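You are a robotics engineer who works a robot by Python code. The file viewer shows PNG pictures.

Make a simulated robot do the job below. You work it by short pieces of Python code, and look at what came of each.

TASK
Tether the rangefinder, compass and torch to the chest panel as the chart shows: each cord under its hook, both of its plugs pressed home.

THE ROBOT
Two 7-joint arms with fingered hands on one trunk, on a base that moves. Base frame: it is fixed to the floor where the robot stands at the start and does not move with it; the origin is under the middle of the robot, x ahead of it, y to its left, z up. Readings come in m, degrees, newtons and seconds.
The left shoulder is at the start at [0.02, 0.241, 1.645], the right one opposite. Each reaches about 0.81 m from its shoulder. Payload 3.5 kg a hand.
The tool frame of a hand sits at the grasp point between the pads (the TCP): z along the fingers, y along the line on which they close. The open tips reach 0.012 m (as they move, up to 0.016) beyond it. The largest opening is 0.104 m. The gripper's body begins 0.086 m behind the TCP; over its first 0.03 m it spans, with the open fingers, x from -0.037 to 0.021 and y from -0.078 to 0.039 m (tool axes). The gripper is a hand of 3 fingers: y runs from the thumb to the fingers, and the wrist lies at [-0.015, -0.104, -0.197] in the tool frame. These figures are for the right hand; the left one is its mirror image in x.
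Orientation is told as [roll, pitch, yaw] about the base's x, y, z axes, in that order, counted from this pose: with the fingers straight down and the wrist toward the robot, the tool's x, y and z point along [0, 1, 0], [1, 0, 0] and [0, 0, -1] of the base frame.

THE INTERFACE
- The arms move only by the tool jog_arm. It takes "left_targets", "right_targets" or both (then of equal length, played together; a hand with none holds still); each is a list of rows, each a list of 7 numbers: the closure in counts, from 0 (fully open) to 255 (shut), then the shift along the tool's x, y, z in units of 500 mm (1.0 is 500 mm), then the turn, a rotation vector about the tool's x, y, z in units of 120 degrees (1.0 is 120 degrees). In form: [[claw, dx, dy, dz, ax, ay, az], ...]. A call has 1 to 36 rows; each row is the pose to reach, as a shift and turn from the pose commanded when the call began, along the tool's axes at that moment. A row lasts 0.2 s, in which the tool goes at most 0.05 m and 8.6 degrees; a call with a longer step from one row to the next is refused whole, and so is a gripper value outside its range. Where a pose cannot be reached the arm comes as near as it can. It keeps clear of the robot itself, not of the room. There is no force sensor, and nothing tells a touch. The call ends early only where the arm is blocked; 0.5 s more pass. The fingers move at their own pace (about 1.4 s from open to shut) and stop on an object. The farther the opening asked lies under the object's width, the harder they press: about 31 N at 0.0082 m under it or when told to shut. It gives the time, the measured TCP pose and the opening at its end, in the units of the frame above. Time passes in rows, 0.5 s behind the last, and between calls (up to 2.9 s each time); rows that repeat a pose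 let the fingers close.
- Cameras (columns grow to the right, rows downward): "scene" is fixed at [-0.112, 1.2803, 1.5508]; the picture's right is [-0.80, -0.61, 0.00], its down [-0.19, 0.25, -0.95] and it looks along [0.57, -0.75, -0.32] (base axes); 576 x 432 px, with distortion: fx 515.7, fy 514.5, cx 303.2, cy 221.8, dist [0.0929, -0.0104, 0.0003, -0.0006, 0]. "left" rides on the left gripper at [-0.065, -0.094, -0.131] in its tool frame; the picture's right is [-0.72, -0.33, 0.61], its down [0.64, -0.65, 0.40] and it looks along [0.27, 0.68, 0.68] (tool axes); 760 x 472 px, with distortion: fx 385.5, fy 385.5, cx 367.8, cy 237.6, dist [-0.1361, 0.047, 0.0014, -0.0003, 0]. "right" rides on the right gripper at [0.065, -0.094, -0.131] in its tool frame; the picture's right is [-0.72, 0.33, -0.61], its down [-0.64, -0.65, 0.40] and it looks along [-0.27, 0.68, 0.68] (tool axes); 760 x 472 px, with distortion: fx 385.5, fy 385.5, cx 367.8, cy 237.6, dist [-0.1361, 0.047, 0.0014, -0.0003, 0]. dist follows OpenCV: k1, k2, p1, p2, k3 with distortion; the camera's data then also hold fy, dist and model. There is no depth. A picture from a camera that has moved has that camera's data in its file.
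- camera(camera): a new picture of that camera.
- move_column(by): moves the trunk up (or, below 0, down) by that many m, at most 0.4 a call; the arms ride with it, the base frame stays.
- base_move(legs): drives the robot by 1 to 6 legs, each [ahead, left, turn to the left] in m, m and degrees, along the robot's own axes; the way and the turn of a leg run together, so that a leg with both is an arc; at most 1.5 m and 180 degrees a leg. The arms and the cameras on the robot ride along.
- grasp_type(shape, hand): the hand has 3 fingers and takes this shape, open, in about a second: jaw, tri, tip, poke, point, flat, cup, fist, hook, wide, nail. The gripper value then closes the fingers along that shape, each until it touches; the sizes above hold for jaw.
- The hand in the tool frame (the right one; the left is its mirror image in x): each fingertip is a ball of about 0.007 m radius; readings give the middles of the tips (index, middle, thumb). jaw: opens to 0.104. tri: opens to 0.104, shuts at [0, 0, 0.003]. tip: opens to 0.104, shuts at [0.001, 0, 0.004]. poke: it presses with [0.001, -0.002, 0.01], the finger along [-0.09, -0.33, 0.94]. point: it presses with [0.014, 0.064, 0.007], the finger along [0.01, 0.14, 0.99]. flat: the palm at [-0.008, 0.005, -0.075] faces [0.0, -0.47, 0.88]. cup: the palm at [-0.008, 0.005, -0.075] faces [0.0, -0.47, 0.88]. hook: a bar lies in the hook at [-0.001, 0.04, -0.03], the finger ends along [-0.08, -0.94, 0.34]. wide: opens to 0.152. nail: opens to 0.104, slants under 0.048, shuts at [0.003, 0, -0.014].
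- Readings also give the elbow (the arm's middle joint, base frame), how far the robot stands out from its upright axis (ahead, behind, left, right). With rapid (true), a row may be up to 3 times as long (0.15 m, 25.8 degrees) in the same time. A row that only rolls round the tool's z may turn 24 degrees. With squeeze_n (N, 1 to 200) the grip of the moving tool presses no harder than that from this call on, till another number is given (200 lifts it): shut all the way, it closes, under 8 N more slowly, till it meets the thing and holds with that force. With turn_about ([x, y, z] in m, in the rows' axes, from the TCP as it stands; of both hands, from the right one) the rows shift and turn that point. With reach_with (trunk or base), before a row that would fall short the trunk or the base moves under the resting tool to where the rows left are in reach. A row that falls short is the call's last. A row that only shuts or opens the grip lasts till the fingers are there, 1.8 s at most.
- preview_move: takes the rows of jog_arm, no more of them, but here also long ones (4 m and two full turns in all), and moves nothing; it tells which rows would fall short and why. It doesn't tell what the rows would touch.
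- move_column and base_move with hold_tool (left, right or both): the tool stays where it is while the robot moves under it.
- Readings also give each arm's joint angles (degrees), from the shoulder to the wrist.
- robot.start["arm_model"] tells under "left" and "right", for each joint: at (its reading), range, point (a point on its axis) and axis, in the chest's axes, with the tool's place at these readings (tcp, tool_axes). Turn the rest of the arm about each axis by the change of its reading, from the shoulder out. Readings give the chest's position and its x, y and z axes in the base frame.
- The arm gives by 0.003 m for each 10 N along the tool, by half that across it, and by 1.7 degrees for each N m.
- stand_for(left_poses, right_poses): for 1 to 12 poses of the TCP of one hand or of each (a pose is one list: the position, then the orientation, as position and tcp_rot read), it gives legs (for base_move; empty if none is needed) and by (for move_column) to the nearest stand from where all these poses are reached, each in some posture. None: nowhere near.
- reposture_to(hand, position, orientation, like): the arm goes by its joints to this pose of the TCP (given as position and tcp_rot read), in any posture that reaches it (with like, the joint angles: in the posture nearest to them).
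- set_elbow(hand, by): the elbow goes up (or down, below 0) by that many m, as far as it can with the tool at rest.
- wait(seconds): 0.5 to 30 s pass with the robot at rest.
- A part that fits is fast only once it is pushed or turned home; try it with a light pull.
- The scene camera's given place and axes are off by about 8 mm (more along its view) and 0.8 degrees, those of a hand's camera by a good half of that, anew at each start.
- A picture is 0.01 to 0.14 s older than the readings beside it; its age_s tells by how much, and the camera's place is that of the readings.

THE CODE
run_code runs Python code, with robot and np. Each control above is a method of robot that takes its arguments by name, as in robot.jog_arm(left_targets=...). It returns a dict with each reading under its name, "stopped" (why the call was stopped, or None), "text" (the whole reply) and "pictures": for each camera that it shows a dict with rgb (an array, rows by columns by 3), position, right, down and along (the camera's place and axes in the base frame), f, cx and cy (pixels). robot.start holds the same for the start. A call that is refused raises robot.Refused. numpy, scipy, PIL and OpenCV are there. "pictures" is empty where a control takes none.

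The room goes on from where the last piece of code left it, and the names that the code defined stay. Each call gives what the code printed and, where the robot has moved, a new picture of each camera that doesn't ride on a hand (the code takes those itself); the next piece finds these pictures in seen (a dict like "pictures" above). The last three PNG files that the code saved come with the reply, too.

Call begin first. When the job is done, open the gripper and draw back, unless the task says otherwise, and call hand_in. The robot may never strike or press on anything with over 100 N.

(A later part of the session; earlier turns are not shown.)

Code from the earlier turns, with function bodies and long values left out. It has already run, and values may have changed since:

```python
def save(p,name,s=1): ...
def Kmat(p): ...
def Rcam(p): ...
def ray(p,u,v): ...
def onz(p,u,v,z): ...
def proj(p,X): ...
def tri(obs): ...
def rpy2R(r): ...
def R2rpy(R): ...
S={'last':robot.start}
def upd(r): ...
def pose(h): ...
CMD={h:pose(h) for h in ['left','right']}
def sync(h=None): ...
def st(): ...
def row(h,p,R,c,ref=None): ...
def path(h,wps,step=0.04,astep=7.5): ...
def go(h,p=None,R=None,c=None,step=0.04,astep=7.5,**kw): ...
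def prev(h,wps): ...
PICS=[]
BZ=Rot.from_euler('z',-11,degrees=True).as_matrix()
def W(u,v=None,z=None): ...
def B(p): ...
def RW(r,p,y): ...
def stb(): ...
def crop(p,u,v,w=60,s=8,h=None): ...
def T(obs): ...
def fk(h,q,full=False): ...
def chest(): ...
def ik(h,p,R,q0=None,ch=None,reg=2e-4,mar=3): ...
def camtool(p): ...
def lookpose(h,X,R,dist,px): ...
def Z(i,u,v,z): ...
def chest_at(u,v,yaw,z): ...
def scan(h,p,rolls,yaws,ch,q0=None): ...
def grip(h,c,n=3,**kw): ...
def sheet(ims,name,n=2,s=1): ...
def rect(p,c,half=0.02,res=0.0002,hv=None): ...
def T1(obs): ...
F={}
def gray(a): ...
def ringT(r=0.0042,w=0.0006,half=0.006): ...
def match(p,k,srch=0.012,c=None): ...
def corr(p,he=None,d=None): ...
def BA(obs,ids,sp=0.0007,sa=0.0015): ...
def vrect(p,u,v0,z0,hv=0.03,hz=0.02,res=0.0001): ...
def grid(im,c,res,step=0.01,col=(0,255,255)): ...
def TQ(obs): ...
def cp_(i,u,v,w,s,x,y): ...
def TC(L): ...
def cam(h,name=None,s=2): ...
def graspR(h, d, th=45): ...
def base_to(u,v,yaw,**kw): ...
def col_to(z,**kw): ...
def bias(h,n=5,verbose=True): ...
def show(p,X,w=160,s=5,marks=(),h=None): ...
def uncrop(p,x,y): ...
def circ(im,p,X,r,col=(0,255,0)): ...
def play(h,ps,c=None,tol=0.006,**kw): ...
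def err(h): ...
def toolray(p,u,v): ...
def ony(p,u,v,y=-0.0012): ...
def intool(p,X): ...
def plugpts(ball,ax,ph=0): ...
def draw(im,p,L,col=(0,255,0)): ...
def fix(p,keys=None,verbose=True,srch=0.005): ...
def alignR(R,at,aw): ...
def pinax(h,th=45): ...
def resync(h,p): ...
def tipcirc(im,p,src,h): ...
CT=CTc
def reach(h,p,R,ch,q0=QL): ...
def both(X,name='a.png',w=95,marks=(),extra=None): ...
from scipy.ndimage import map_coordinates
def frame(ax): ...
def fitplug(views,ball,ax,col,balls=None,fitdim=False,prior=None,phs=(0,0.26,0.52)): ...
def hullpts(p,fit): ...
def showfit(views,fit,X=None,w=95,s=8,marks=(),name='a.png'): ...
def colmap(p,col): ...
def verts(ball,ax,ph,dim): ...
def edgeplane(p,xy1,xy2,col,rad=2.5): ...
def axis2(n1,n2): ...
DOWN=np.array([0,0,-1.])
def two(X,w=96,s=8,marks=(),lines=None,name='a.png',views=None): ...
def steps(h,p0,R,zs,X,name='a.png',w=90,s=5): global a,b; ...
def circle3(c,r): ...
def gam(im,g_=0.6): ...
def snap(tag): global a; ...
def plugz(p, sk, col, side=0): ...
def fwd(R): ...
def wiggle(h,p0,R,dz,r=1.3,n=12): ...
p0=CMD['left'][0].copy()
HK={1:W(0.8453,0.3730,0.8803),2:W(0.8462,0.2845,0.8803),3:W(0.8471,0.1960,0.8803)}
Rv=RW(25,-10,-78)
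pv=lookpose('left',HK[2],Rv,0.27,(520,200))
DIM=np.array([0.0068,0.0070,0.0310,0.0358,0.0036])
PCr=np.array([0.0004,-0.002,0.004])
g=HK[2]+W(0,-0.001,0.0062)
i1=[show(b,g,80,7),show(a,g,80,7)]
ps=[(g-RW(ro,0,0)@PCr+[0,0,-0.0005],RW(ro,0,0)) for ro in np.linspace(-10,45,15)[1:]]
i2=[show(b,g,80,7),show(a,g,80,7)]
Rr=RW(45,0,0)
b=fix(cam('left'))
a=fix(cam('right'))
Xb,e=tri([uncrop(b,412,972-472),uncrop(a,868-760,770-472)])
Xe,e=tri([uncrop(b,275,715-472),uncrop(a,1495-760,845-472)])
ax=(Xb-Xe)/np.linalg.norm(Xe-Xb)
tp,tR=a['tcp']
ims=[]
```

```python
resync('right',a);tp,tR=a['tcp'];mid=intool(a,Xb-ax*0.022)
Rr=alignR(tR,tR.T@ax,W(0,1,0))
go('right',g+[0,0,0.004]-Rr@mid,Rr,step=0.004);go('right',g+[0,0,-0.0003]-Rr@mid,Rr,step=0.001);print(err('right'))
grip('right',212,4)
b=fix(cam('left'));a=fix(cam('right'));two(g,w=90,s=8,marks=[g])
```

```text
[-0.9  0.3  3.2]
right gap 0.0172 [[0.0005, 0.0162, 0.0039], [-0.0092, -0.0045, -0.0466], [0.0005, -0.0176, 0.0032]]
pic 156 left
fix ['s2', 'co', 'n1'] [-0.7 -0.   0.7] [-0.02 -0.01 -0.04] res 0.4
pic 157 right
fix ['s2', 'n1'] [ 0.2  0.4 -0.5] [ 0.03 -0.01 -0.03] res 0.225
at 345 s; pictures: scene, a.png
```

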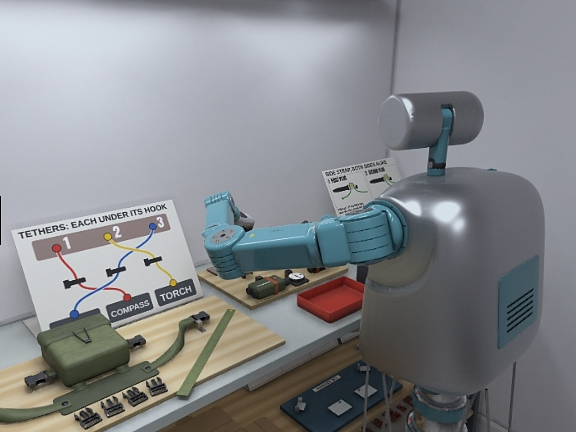

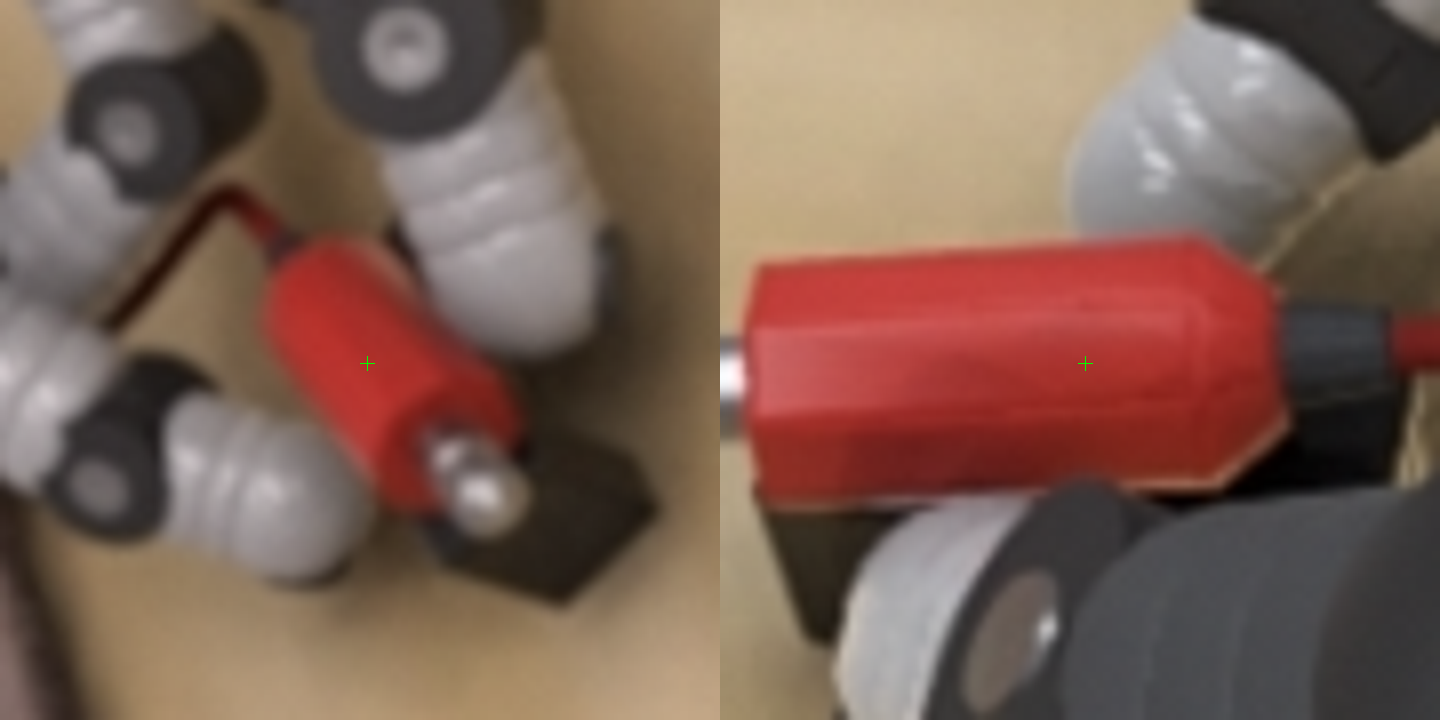

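```python
Xb,e=tri([uncrop(b,483,492),uncrop(a,(728-720)-118,392)]);Xe,e2=tri([uncrop(b,297,262),uncrop(a,1280-720,352)]);print(B(Xb),e,B(Xe),e2,np.linalg.norm(Xe-Xb))
ax=Xb-Xe;ax[2]=0;ax/=np.linalg.norm(ax);g=Xe+ax*0.0135;g[2]=0.8868;print(B(ax),B(g))
resync('right',a)
Rr=graspR('right',B(ax),45);PCg=np.array([0.0004,-0.0015,0.0042])
go('right',g+[0,0,0.003]-Rr@PCg,Rr,step=0.002,astep=3);go('right',g+[0,0,0.0008]-Rr@PCg,Rr);print(err('right'))
grip('right',255,4,squeeze_n=4);grip('right',255,3,squeeze_n=10)
go('right',g+[0,0,0.02]-Rr@PCg,Rr,step=0.004);print(S['last']['right_finger_gap'],S['last']['right_fingertips'])
b=fix(cam('left'));a=fix(cam('right'));two(g+[0,0,0.02]+ax*0.004,w=110,s=7)
```

```text
[0.8385 0.3082 0.8894] [0.0001 0.0001] [0.8457 0.272  0.8906] [0.0002 0.0002] 0.03682959454577295
[-0.194  0.981  0.   ] [0.843  0.2853 0.8868]
[ 1.  -1.2  1.4]
right gap 0.0078 [[0.0017, 0.0112, 0.0035], [-0.0087, -0.0029, -0.053], [-0.0005, -0.012, 0.0031]]
right gap 0.0072 [[0.0012, 0.0102, 0.0038], [-0.0079, -0.0027, -0.057], [0.0003, -0.0131, 0.0026]]
0.0072 [[0.0012, 0.0102, 0.0038], [-0.0079, -0.0034, -0.058], [0.0003, -0.0131, 0.0026]]
pic 158 left
fix ['s2', 'co', 'n1'] [-0.7 -0.1  0.7] [-0.03 -0.03 -0.04] res 0.175
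pic 159 right
fix ['rf', 'n1'] [ 0.9  0.2 -1.6] [-0.02  0.   -0.  ] res 0.075
at 351 s; pictures: scene, a.png
```

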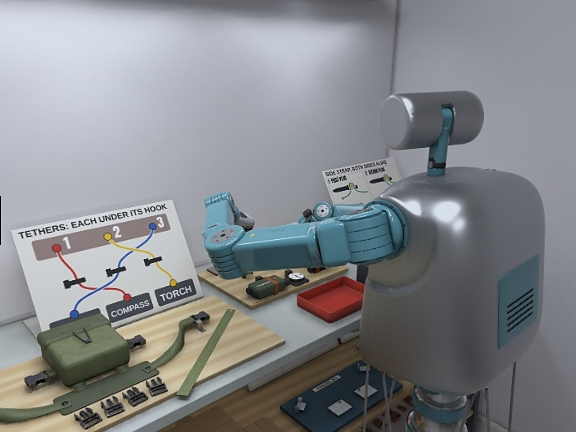

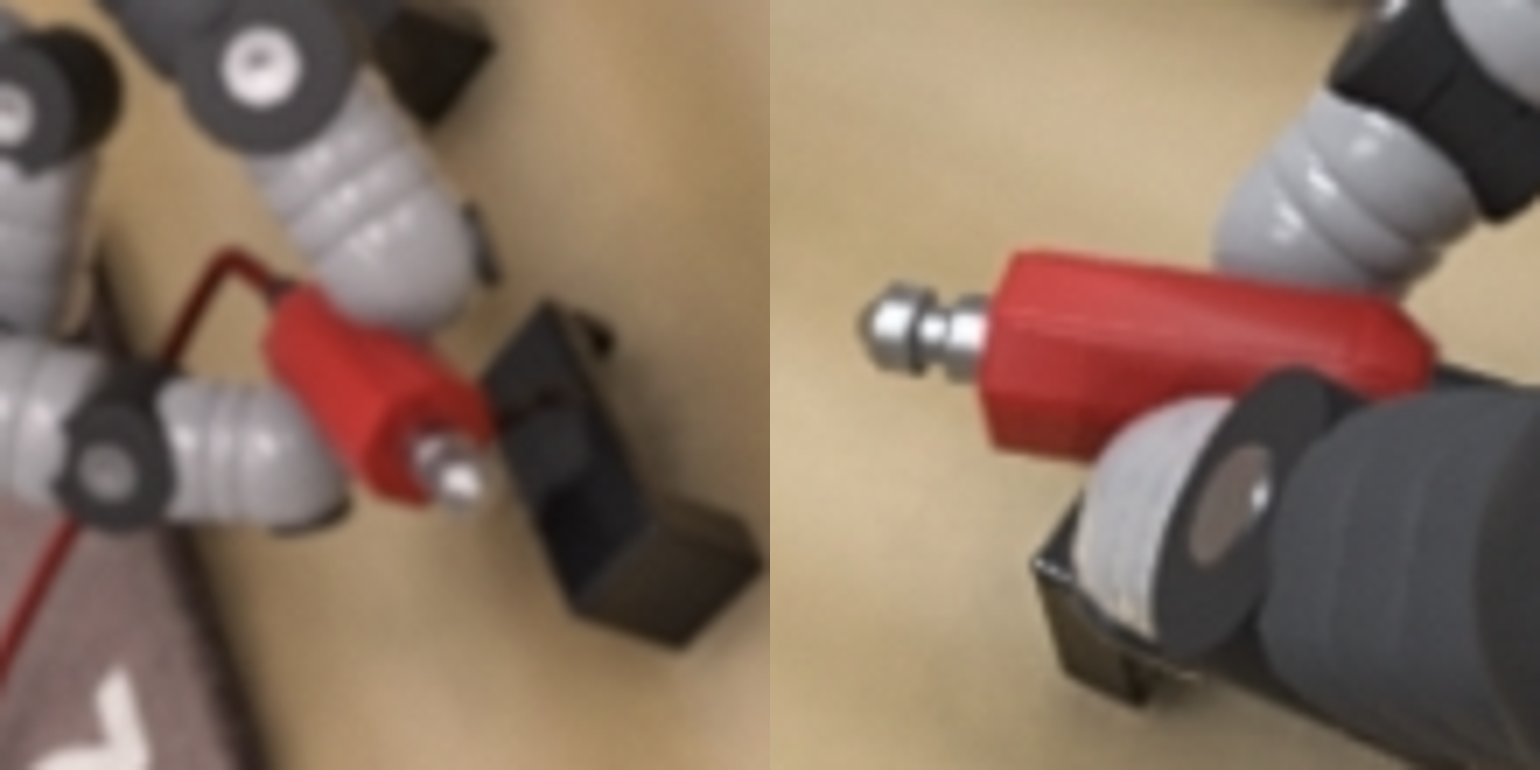

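```python
Xb,e=tri([uncrop(b,458,485),uncrop(a,897-770,327)]);Xe,e2=tri([uncrop(b,293,307),uncrop(a,1436-770,382)]);ballR=intool(a,Xb);axR=a['tcp'][1].T@(Xb-Xe)/np.linalg.norm(Xe-Xb);print(ballR,axR,e,e2,np.linalg.norm(Xe-Xb),ballR-axR*0.024)
resync('right',a)
Rv=RW(5,-5,-45);pv=lookpose('left',W(0.86,0.34,0.89),Rv,0.36,(540,210));print(B(pv),B(pv+Rv@CT['left'][0]),ik('left',pv,Rv)[:3])
go('left',W(0.83,0.46,1.04),RW(15,-8,-60),step=0.02);go('left',pv,Rv,step=0.02)
go('right',W(0.83,0.27,1.00),RW(40,0,5),step=0.015)
go('right',W(0.72,0.27,1.10),RW(30,0,10),step=0.015);stb()
b=cam('left');a=cam('right');sheet([b['rgb'],a['rgb']],'a.png')
```

```text
[ 0.0181 -0.0025  0.0211] [ 0.6696 -0.0874  0.7375] [0.0003 0.0003] [0.0007 0.0007] 0.03654795106137954 [ 0.002  -0.0004  0.0034]
[0.8253 0.4807 1.0651] [0.7109 0.4981 1.177 ] (array([ 89.911 ,  36.0627, -68.6683,  75.0212,  83.6293, -62.768 , -13.0955]), np.float64(5.6733582832648055e-06), np.float64(0.002794325884939405))
left B [0.8263 0.4809 1.0632] [  5.1  -5.1 -45.1] gap 0.0255 tip q [90.9, 36.1, -70.3, 74.7, 84.7, -61.9, -13.2] elb [0.497 0.691 1.193]
right B [0.7218 0.2699 1.101 ] [30.3 -0.1 10.3] gap 0.0064 tip q [87.5, 36.8, -67.2, 108.6, 65.9, -67.5, 73.5] elb [ 0.529 -0.105  1.177]
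t 357.3 base [0.1947 0.2777] 2.8 chest [0.2377 0.2829 1.2113] [0.982, -0.1435, -0.1232] [-0.305, 0.449] [0.681, 0.24, 0.47, 0.469]
pic 160 left
pic 161 right
at 358 s; pictures: scene, a.png
```

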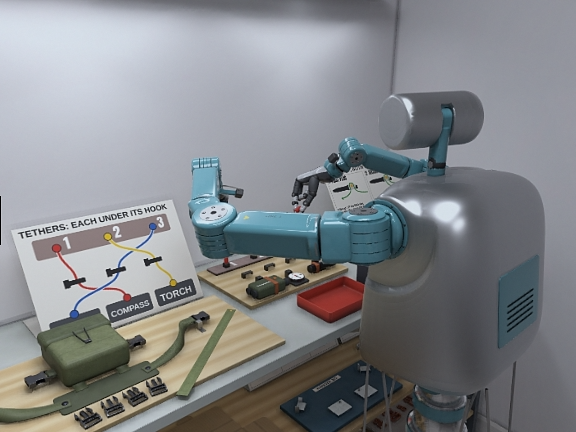

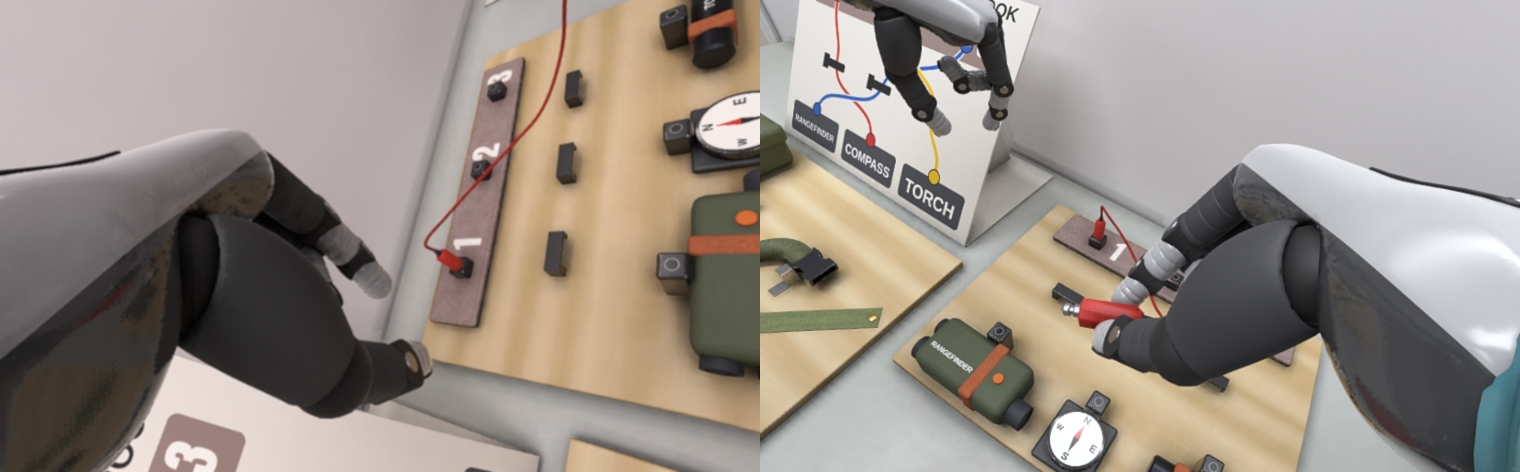

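```python
ims=[]
for p_ in [(0.71,0.32,1.06),(0.71,0.33,0.99),(0.74,0.34,0.95)]:
    go('right',W(*p_),RW(35,0,15),step=0.012);b=cam('left');a=cam('right');ims+= [b['rgb'][:, 300:],a['rgb'][:,:460]]
stb();save(np.vstack([np.hstack(ims[0::2]),np.hstack(ims[1::2])]),'a.png')
```

```text
pic 162 left
pic 163 right
pic 164 left
pic 165 right
pic 166 left
pic 167 right
left B [0.8264 0.4809 1.0633] [  5.1  -5.1 -45.1] gap 0.0255 tip q [90.9, 36.1, -70.3, 74.7, 84.7, -61.9, -13.2] elb [0.497 0.691 1.193]
right B [0.741  0.3394 0.9516] [35.5 -0.1 15.1] gap 0.0064 tip q [71.5, 26.0, -74.5, 92.5, 54.2, -46.2, 67.0] elb [ 0.53  -0.054  1.095]
t 362.3 base [0.1947 0.2777] 2.8 chest [0.2378 0.2829 1.2114] [0.982, -0.1435, -0.1233] [-0.305, 0.449] [0.681, 0.24, 0.47, 0.417]
at 362 s; pictures: scene, a.png
```

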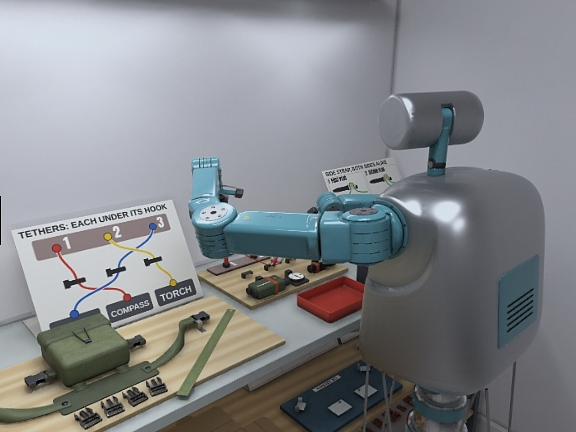

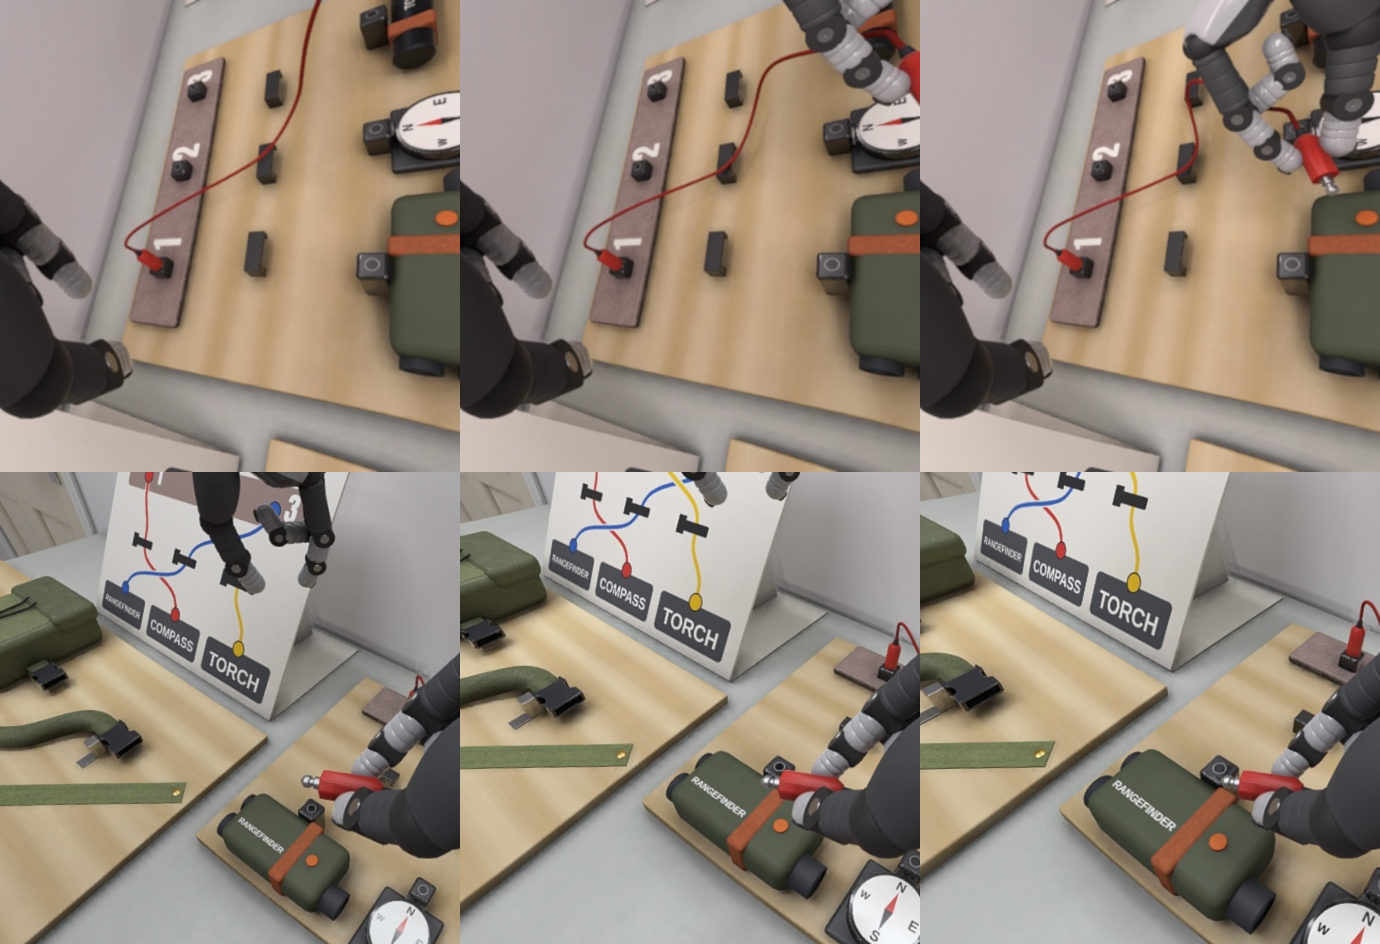

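```python
Rv=RW(0,0,-40);go('left',W(0.80,0.53,1.15),Rv,step=0.02)
Rr=RW(48,0,0);ims=[]
for p_ in [(0.80,0.36,0.91),(0.806,0.42,0.895),(0.80,0.47,0.895)]:
    go('right',W(*p_),Rr,step=0.008);b=cam('left');ims.append(b['rgb'][:,300:])
stb();save(np.hstack(ims),'a.png',1.3)
```

```text
pic 168 left
pic 169 left
pic 170 left
left B [0.8013 0.5298 1.1493] [ -0.    0.1 -39.9] gap 0.0255 tip q [101.6, 38.2, -68.8, 68.9, 92.1, -77.5, -11.7] elb [0.489 0.701 1.238]
right B [0.7997 0.4702 0.8972] [48.  -0.1  0.1] gap 0.0061 tip q [64.6, -2.3, -71.6, 55.7, 32.6, -30.7, 85.4] elb [0.524 0.094 1.055]
t 370.6 base [0.1947 0.2777] 2.8 chest [0.239  0.2832 1.2106] [0.9818, -0.1434, -0.1243] [-0.305, 0.449] [0.664, 0.24, 0.478, 0.298]
at 371 s; pictures: scene, a.png
```

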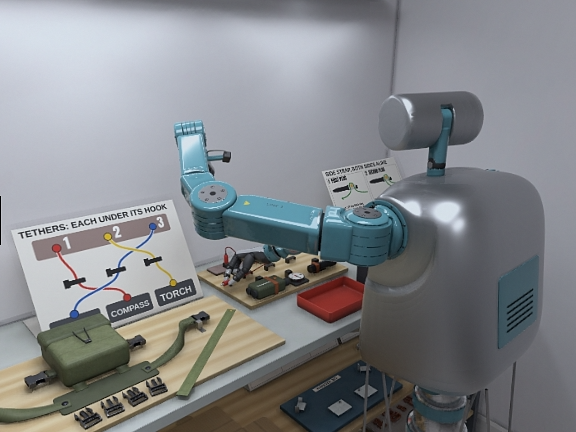

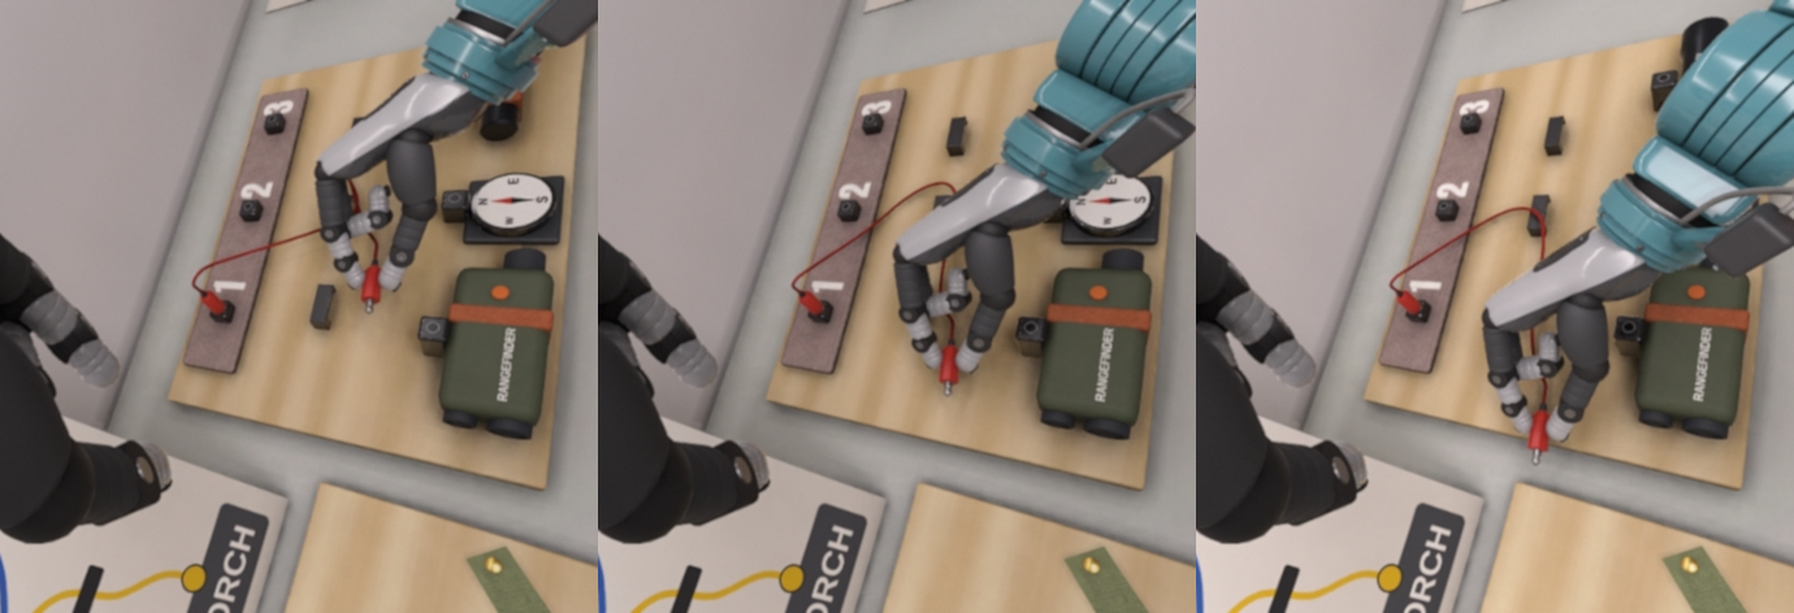

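```python
ims=[]
for p_ in [(0.797,0.50,0.892),(0.793,0.53,0.888),(0.79,0.555,0.888)]:
    ok=go('right',W(*p_),Rr,step=0.006);b=cam('left');ims.append(show(b,W(0.85,0.38,0.88),200,3))
    if not ok: break
stb();save(np.hstack(ims),'a.png')
```

```text
pic 171 left
pic 172 left
pic 173 left
left B [0.8011 0.5297 1.1496] [ -0.    0.1 -39.9] gap 0.0255 tip q [101.5, 38.2, -68.8, 68.9, 92.1, -77.5, -11.7] elb [0.489 0.701 1.238]
right B [0.7877 0.553  0.891 ] [48.  -0.1  0.1] gap 0.0061 tip q [70.7, -23.6, -82.2, 24.3, 43.1, -19.3, 84.7] elb [0.5   0.201 1.094]
t 375.3 base [0.1947 0.2777] 2.8 chest [0.2386 0.2832 1.211 ] [0.9819, -0.1434, -0.1238] [-0.305, 0.449] [0.664, 0.24, 0.478, 0.31]
at 375 s; pictures: scene, a.png
```

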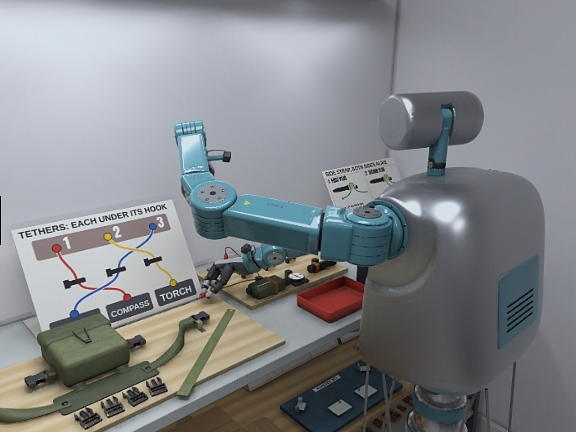

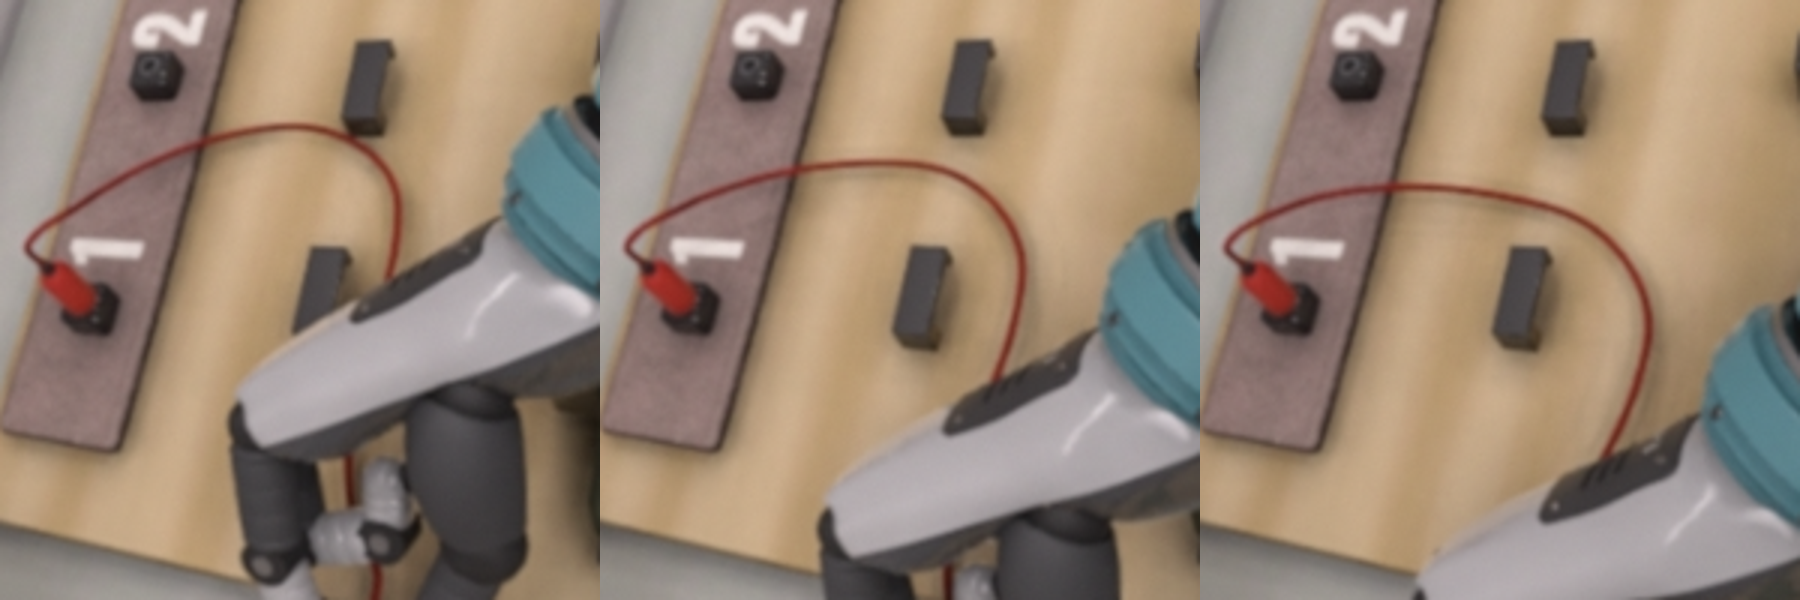

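```python
b1=fix(b)
go('left',W(0.86,0.42,1.12),RW(10,0,-50),step=0.02);b2=fix(cam('left'))
from scipy.ndimage import gaussian_filter
def ridge(p,col):
    im=p['rgb'].astype('f4');r,g_,b_=im[...,0],im[...,1],im[...,2];s=r+g_+b_+30
    m={'red':(r-g_-0.9*np.abs(g_-b_))/s*4,'blue':(b_-r)/s*4,'yellow':((g_-b_)/s-0.13)*6}[col]
    return gaussian_filter(m,0.6)
def cordscan(views,col,u,vr,zr=(0.864,0.93)):
    vv=np.arange(vr[0],vr[1],0.0005);zz=np.arange(zr[0],zr[1],0.0005);V,Z_=np.meshgrid(vv,zz);X=np.stack([np.full_like(V,u),V,Z_],-1).reshape(-1,3)@BZ.T
    sc_=np.ones(len(X))
    for p in views:
        uv=proj(p,X);sc_*=np.clip(map_coordinates(ridge(p,col),[uv[:,1],uv[:,0]],order=1),0,None)
    k=np.argmax(sc_);return B(X[k]).round(4),round(float(sc_[k]),3)
for u in [0.90,0.88,0.86,0.85,0.84,0.83,0.82]: print(cordscan([b1,b2],'red',u,(0.31,0.37)))
save(np.hstack([show(p,W(0.86,0.36,0.88),160,5) for p in (b1,b2)]),'a.png')
```

```text
fix ['s2', 'co', 'to', 'n1', 'n2', 'n3'] [0.  0.2 0.5] [-0.01  0.06  0.07] res 0.375
pic 174 left
fix ['s2', 's3', 'co', 'to', 'rf', 'n1', 'n2', 'n3'] [ 1.3 -0.   0.1] [0.03 0.03 0.01] res 1.125
(array([0.9   , 0.3415, 0.8935]), 1.231)
(array([0.88 , 0.336, 0.885]), 0.315)
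(array([0.86  , 0.3345, 0.8765]), 0.428)
(array([0.85  , 0.334 , 0.8715]), 0.43)
(array([0.84 , 0.336, 0.869]), 0.397)
(array([0.83 , 0.34 , 0.868]), 0.445)
(array([0.82 , 0.348, 0.87 ]), 0.55)
at 377 s; pictures: scene, a.png
```

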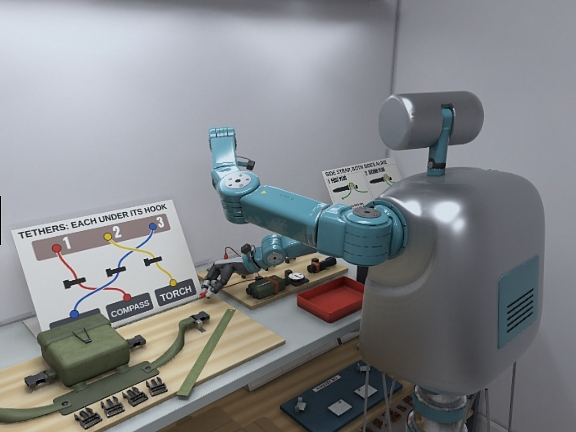

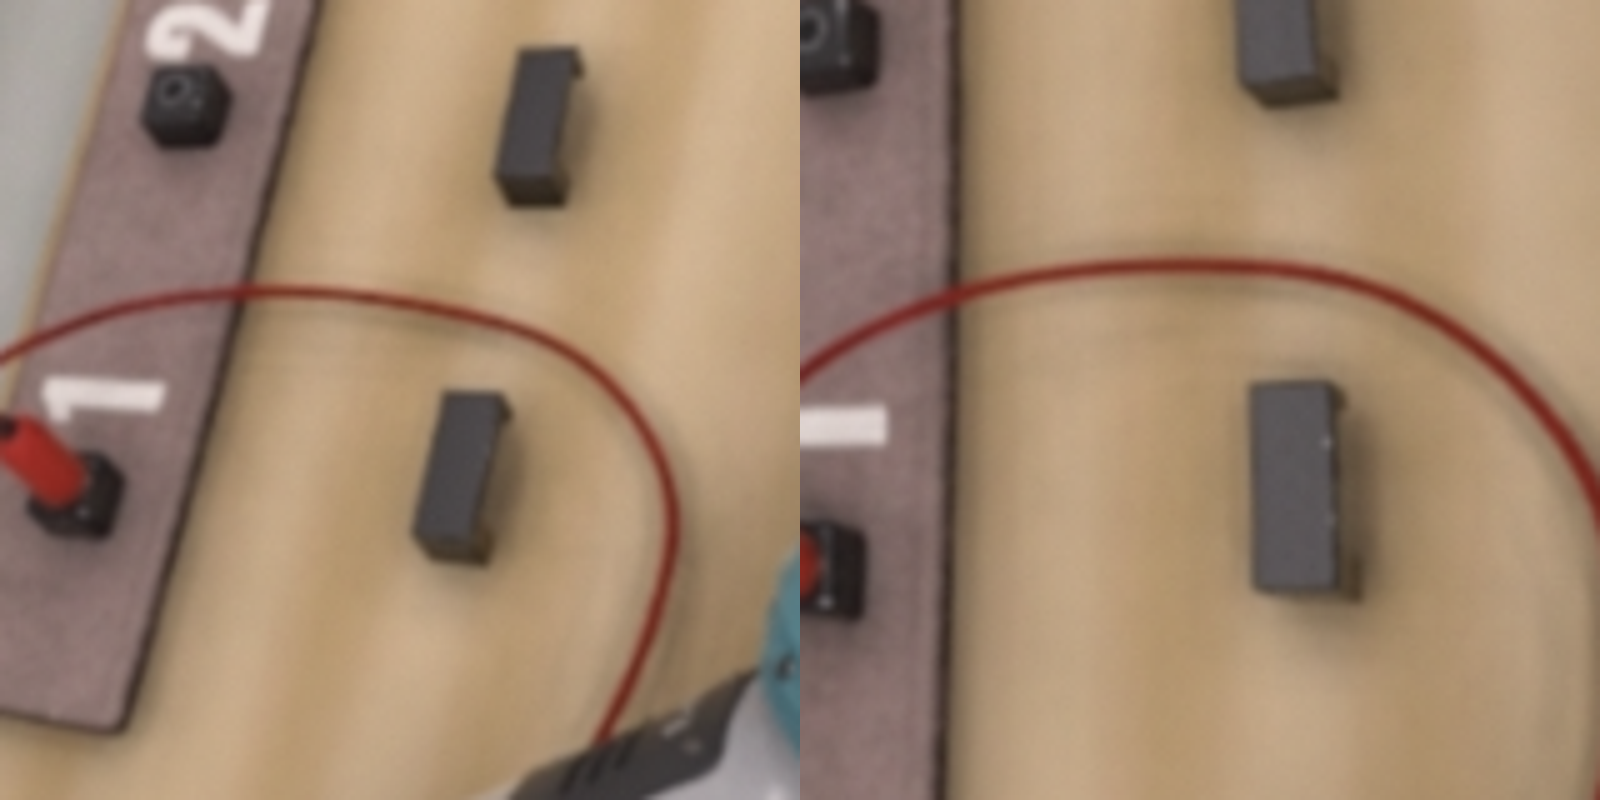

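```python
go('left',W(0.80,0.53,1.15),RW(0,0,-40),step=0.02)
go('right',W(0.785,0.49,0.93),RW(45,0,5),step=0.01)
go('right',W(0.77,0.40,0.98),RW(15,0,25),step=0.01,astep=4)
co=W(F['co']);Rr=alignR(RW(-45,0,55),axR,DOWN);print(R2rpy(BZ.T@Rr))
go('right',co+[0,0,0.06]-Rr@ballR,Rr,step=0.01,astep=4)
go('right',co+[0,0,0.022]-Rr@ballR,Rr,step=0.01,astep=4);stb()
b=cam('left');a=cam('right');sheet([b['rgb'],a['rgb']],'a.png')
for rp,dist,px in [((30,-10,-95),0.24,(520,200)),((35,-10,-110),0.22,(500,250)),((35,-15,-85),0.24,(520,130))]:
    R=RW(*rp);p=lookpose('left',co,R,dist,px);o=ik('left',p,R);print(rp,B(p).round(3),'cam',B(p+R@CT['left'][0]).round(3),o[0].round(),round(o[1],4),B(o[3][3]).round(2))
```

```text
[-42.2361  -5.0132  54.879 ]
left B [0.8002 0.5295 1.149 ] [  0.1   0.2 -39.8] gap 0.0255 tip q [101.2, 38.3, -68.8, 69.4, 91.7, -77.3, -11.4] elb [0.491 0.701 1.238]
right B [0.7545 0.2806 0.9418] [-41.9  -5.1  54.7] gap 0.0065 tip q [102.7, 13.5, -120.4, 103.9, 22.9, -64.1, 57.7] elb [0.571 0.009 1.226]
t 388.7 base [0.1947 0.2777] 2.8 chest [0.2371 0.2818 1.2126] [0.9821, -0.1435, -0.122] [-0.305, 0.449] [0.663, 0.24, 0.479, 0.35]
pic 175 left
pic 176 right
(30, -10, -95) [0.793 0.347 0.978] cam [0.689 0.452 1.042] [ 73.  29. -66.  80.  93. -48. -68.] 0.0 [0.5  0.66 1.11]
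(35, -10, -110) [0.776 0.32  0.963] cam [0.696 0.449 1.017] [ 68.  24. -61.  76.  99. -54. -90.] 0.0 [0.5  0.64 1.09]
(35, -15, -85) [0.802 0.383 0.965] cam [0.674 0.47  1.01 ] [ 70.  37. -71.  88.  84. -31. -56.] 0.0 [0.47 0.69 1.1 ]
at 389 s; pictures: scene, a.png
```

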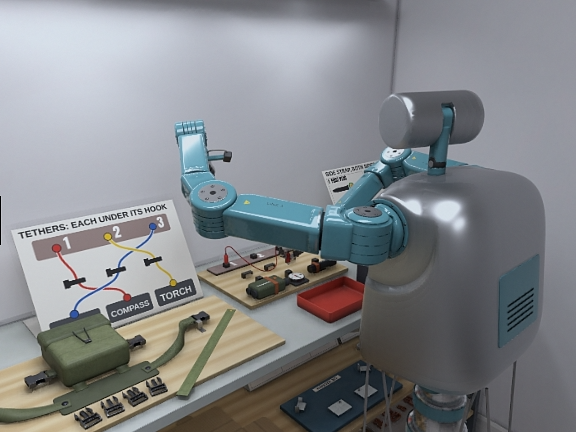

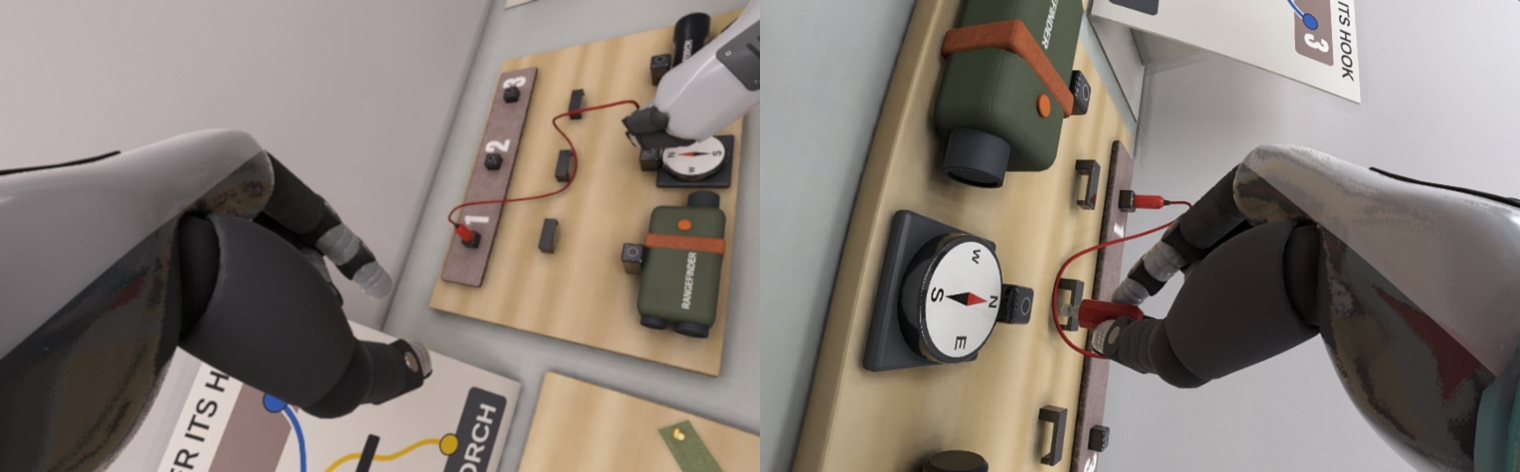

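```python
Rv=RW(35,-15,-88);pv=lookpose('left',co,Rv,0.24,(510,150));print(B(pv))
go('left',pv+W(0,0.03,0.06),Rv,step=0.02);go('left',pv,Rv,step=0.02)
b=fix(cam('left'));a=fix(cam('right'));two(co+[0,0,0.028],w=120,s=7,marks=[co])
```

```text
[0.7959 0.3766 0.9631]
pic 177 left
fix ['co', 'rf', 'n1', 'cc', 'btn'] [0.1 0.5 0.1] [-0.05  0.05 -0.1 ] res 0.35
pic 178 right
fix ['co', 'rf', 'n1', 'cc', 'btn'] [ 0.5  1.3 -0.9] [ 0.01 -0.07 -0.05] res 0.175
at 392 s; pictures: scene, a.png
```

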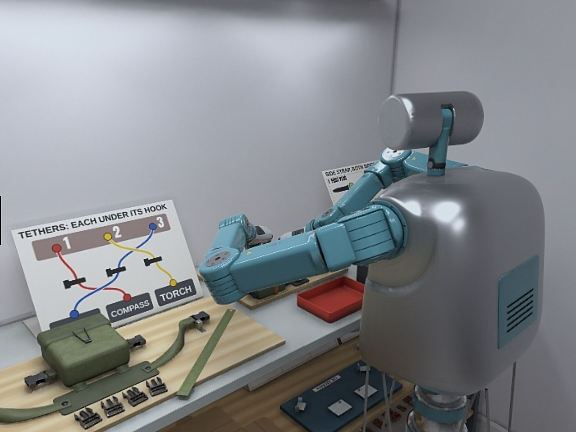

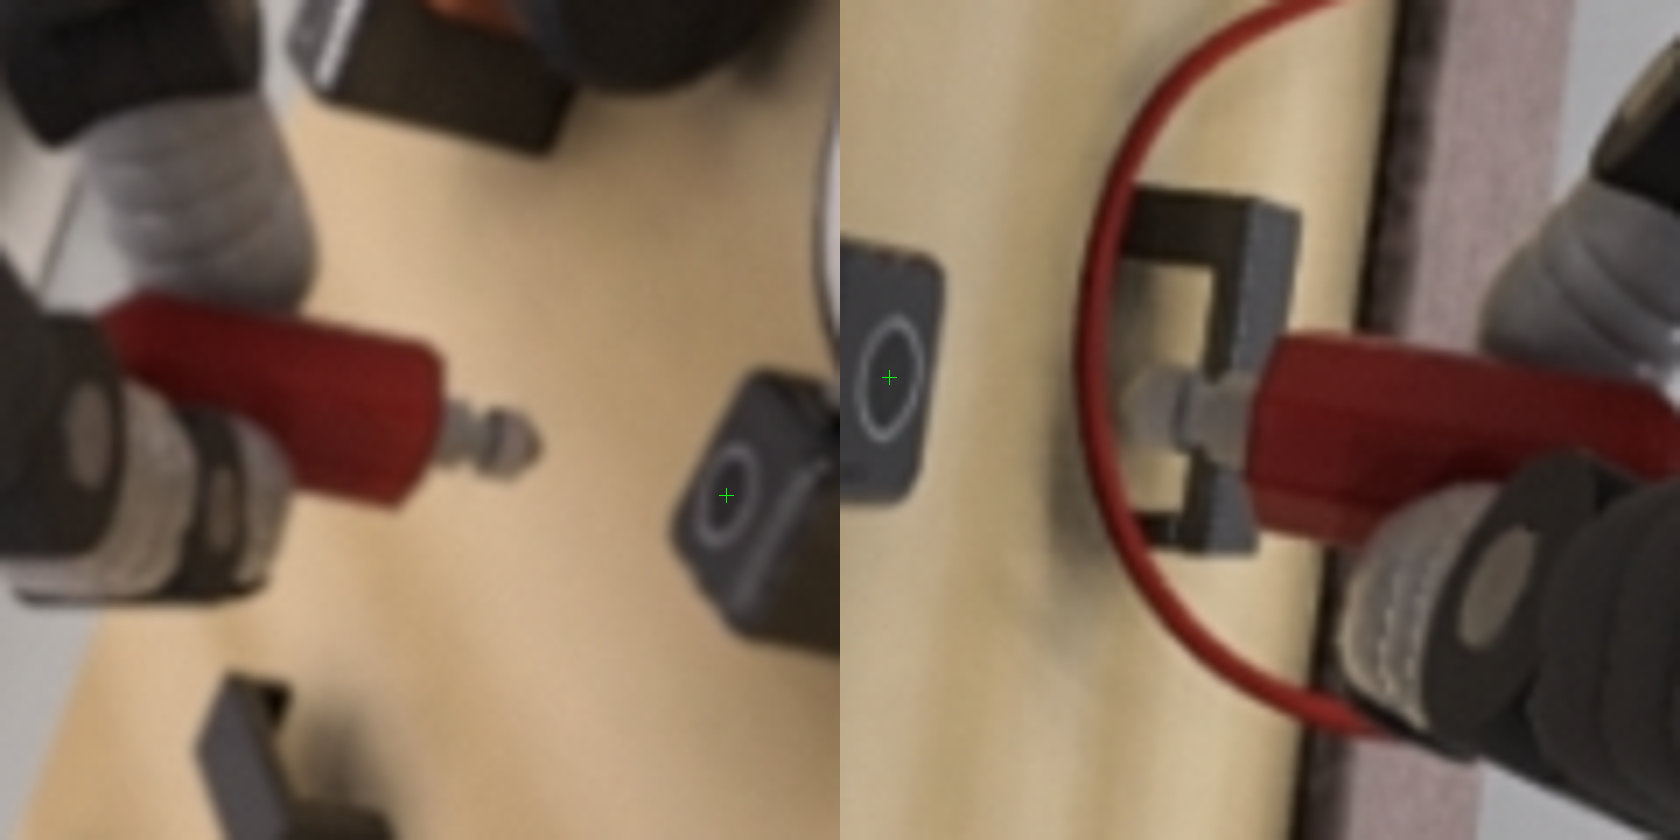

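```python
def align(h,sk,col,bb,ba,eb,ea,hz=0.008,w=100,s=8):
    global a,b,p0,RI,ballT,axT
    own=b if h=='left' else a;W_=b['crop'][2]*0
    Xb,e=tri([uncrop(b,*bb),uncrop(a,*ba)]);ax=axis2(edgeplane(b,*eb,col),edgeplane(a,*ea,col))
    ballT=intool(own,Xb);axT=own['tcp'][1].T@ax;print('off',B(Xb-sk)*1000,e,'axis',B(ax),ballT,axT)
    resync(h,own);RI=alignR(own['tcp'][1],axT,DOWN);p0=sk-RI@ballT
    go(h,p0+[0,0,hz],RI,step=0.004,astep=2);upd(robot.wait(seconds=0.5))
    b=fix(cam('left'));a=fix(cam('right'))
    two(sk+[0,0,0.015],w=w,s=s,marks=[sk,sk+[0,0,hz]],lines=[np.array([sk+[0,0,hz+0.006],sk+[0,0,0.05]])])
align('right',co,'red',(507,443),(1162-840,410),((150,293),(425,340)),((1300-840,332),(1630-840,385)))
```

```text
off [-0.0176  0.1979 20.6637] [0. 0.] axis [-0.0635  0.046  -0.9969] [ 0.0172 -0.006   0.0219] [ 0.722  -0.0889  0.6861]
pic 179 left
fix ['co', 'rf', 'n1', 'cc', 'btn'] [-0.   0.6  0.2] [-0.06  0.06 -0.12] res 0.575
pic 180 right
fix ['n1', 'cc', 'btn'] [ 0.6 -0.3 -0.9] [ 0.01 -0.11  0.02] res 0.2
at 394 s; pictures: scene, a.png
```

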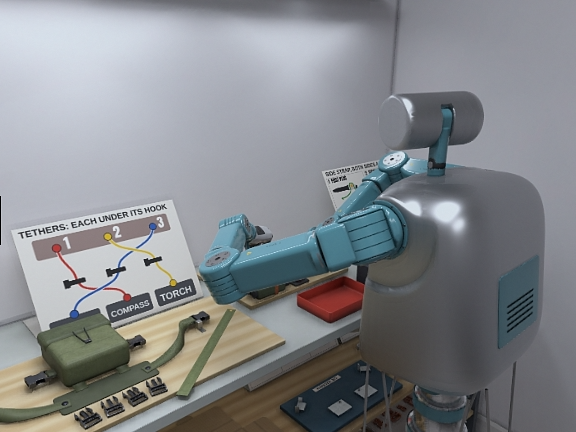

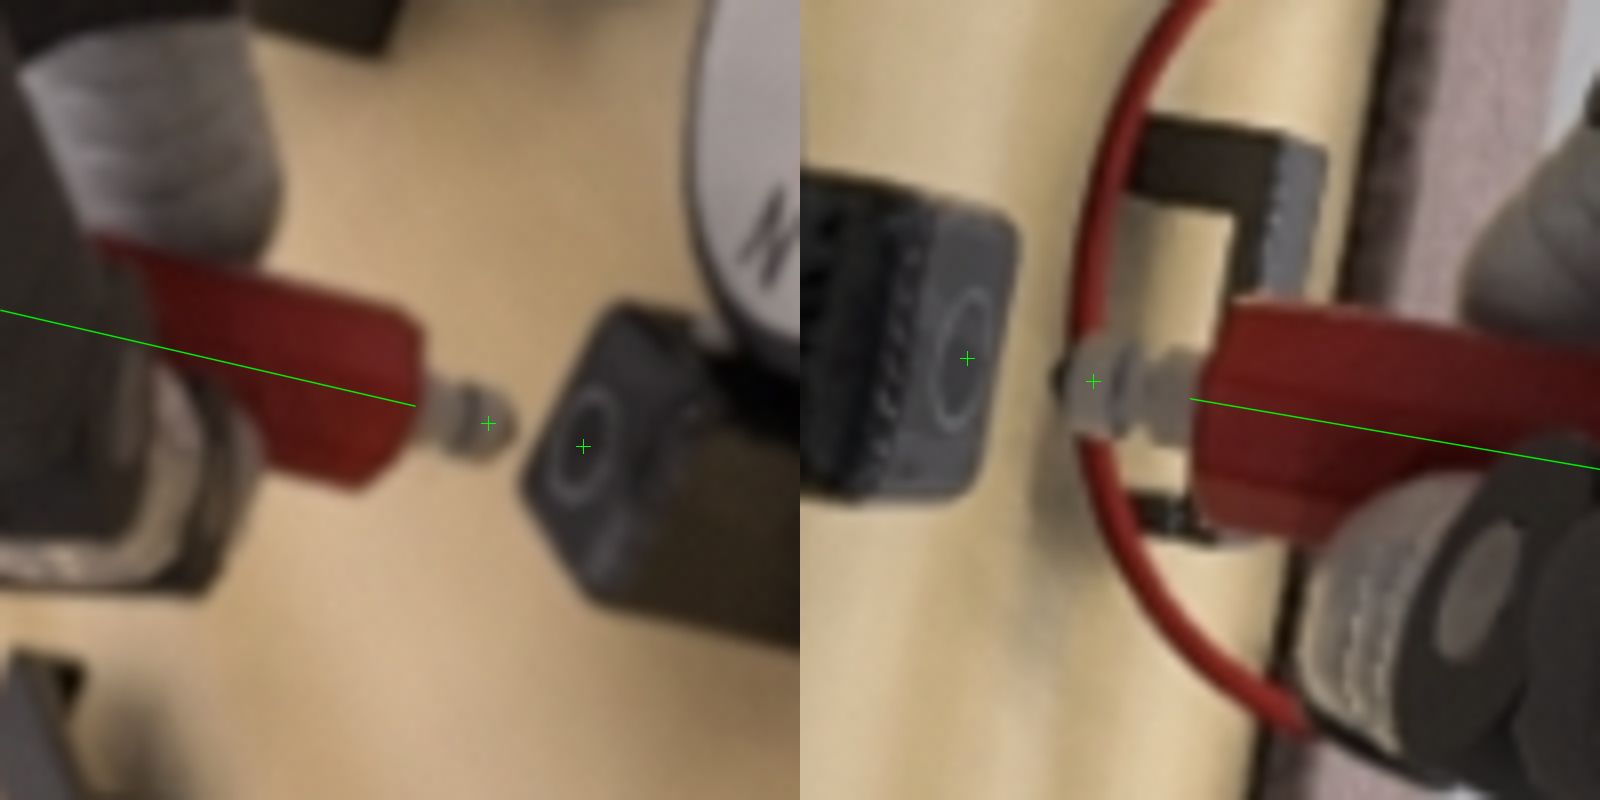

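```python
def refine(h,sk,bb,ba,sb,sa):
    global p0
    Xb,e=tri([uncrop(b,*bb),uncrop(a,*ba)]);Xs,e2=tri([uncrop(b,*sb),uncrop(a,*sa)]);off=Xb-Xs;print(B(off)*1000,e,e2);p0=CMD[h][0]-off
def press(h,sk,col,zs,r=1.0,w=90,s=5,n=6):
    global a,b
    r1=[];r2=[]
    for z in zs:
        if z>-4: go(h,p0+[0,0,z/1000],RI,step=0.002,tol=0.02)
        else: wiggle(h,p0,RI,z,r,n)
        b=fix(cam('left'),verbose=False);a=fix(cam('right'),verbose=False)
        print(z,err(h),S['last'][h+'_finger_gap'],'gapL',plugz(b,sk,col)[0],'gapR',plugz(a,sk,col)[0])
        X=sk+[0,0,0.01];r1.append(draw(show(b,X,w,s),b,[circle3(sk,0.0066)]));r2.append(draw(show(a,X,w,s),a,[circle3(sk,0.0066)]))
    save(np.vstack([np.hstack(r1),np.hstack(r2)]),'a.png')
def _cam(h,name=None,s=2):
    p=dict(robot.camera(camera=h)['pictures'][h]); p['hand']=h; p['id']=len(PICS)
    if h!='scene': p['tcp']=pose(h)
    PICS.append(p)
    if name: save(p,name,s)
    return p
refine('right',co,(478,423),(1103-800,387),(582,445),(964-800,358))
press('right',co,'red',[-2,-6,-9,-11])
```

```text
[ 0.3285 -0.1866  8.6218] [0. 0.] [0.0001 0.0001]
-2 [-2.2 -3.   3. ] 0.0085 gapL 7.3 gapR 7.6
-6 [-1.5 -3.2  4.1] 0.0079 gapL 4.0 gapR 4.7
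-9 [-1.2 -2.7  6.3] 0.0076 gapL 3.3 gapR 4.5
-11 [-1.5 -2.7  6.3] 0.0069 gapL 2.8 gapR 3.9
at 402 s; pictures: scene, a.png
```

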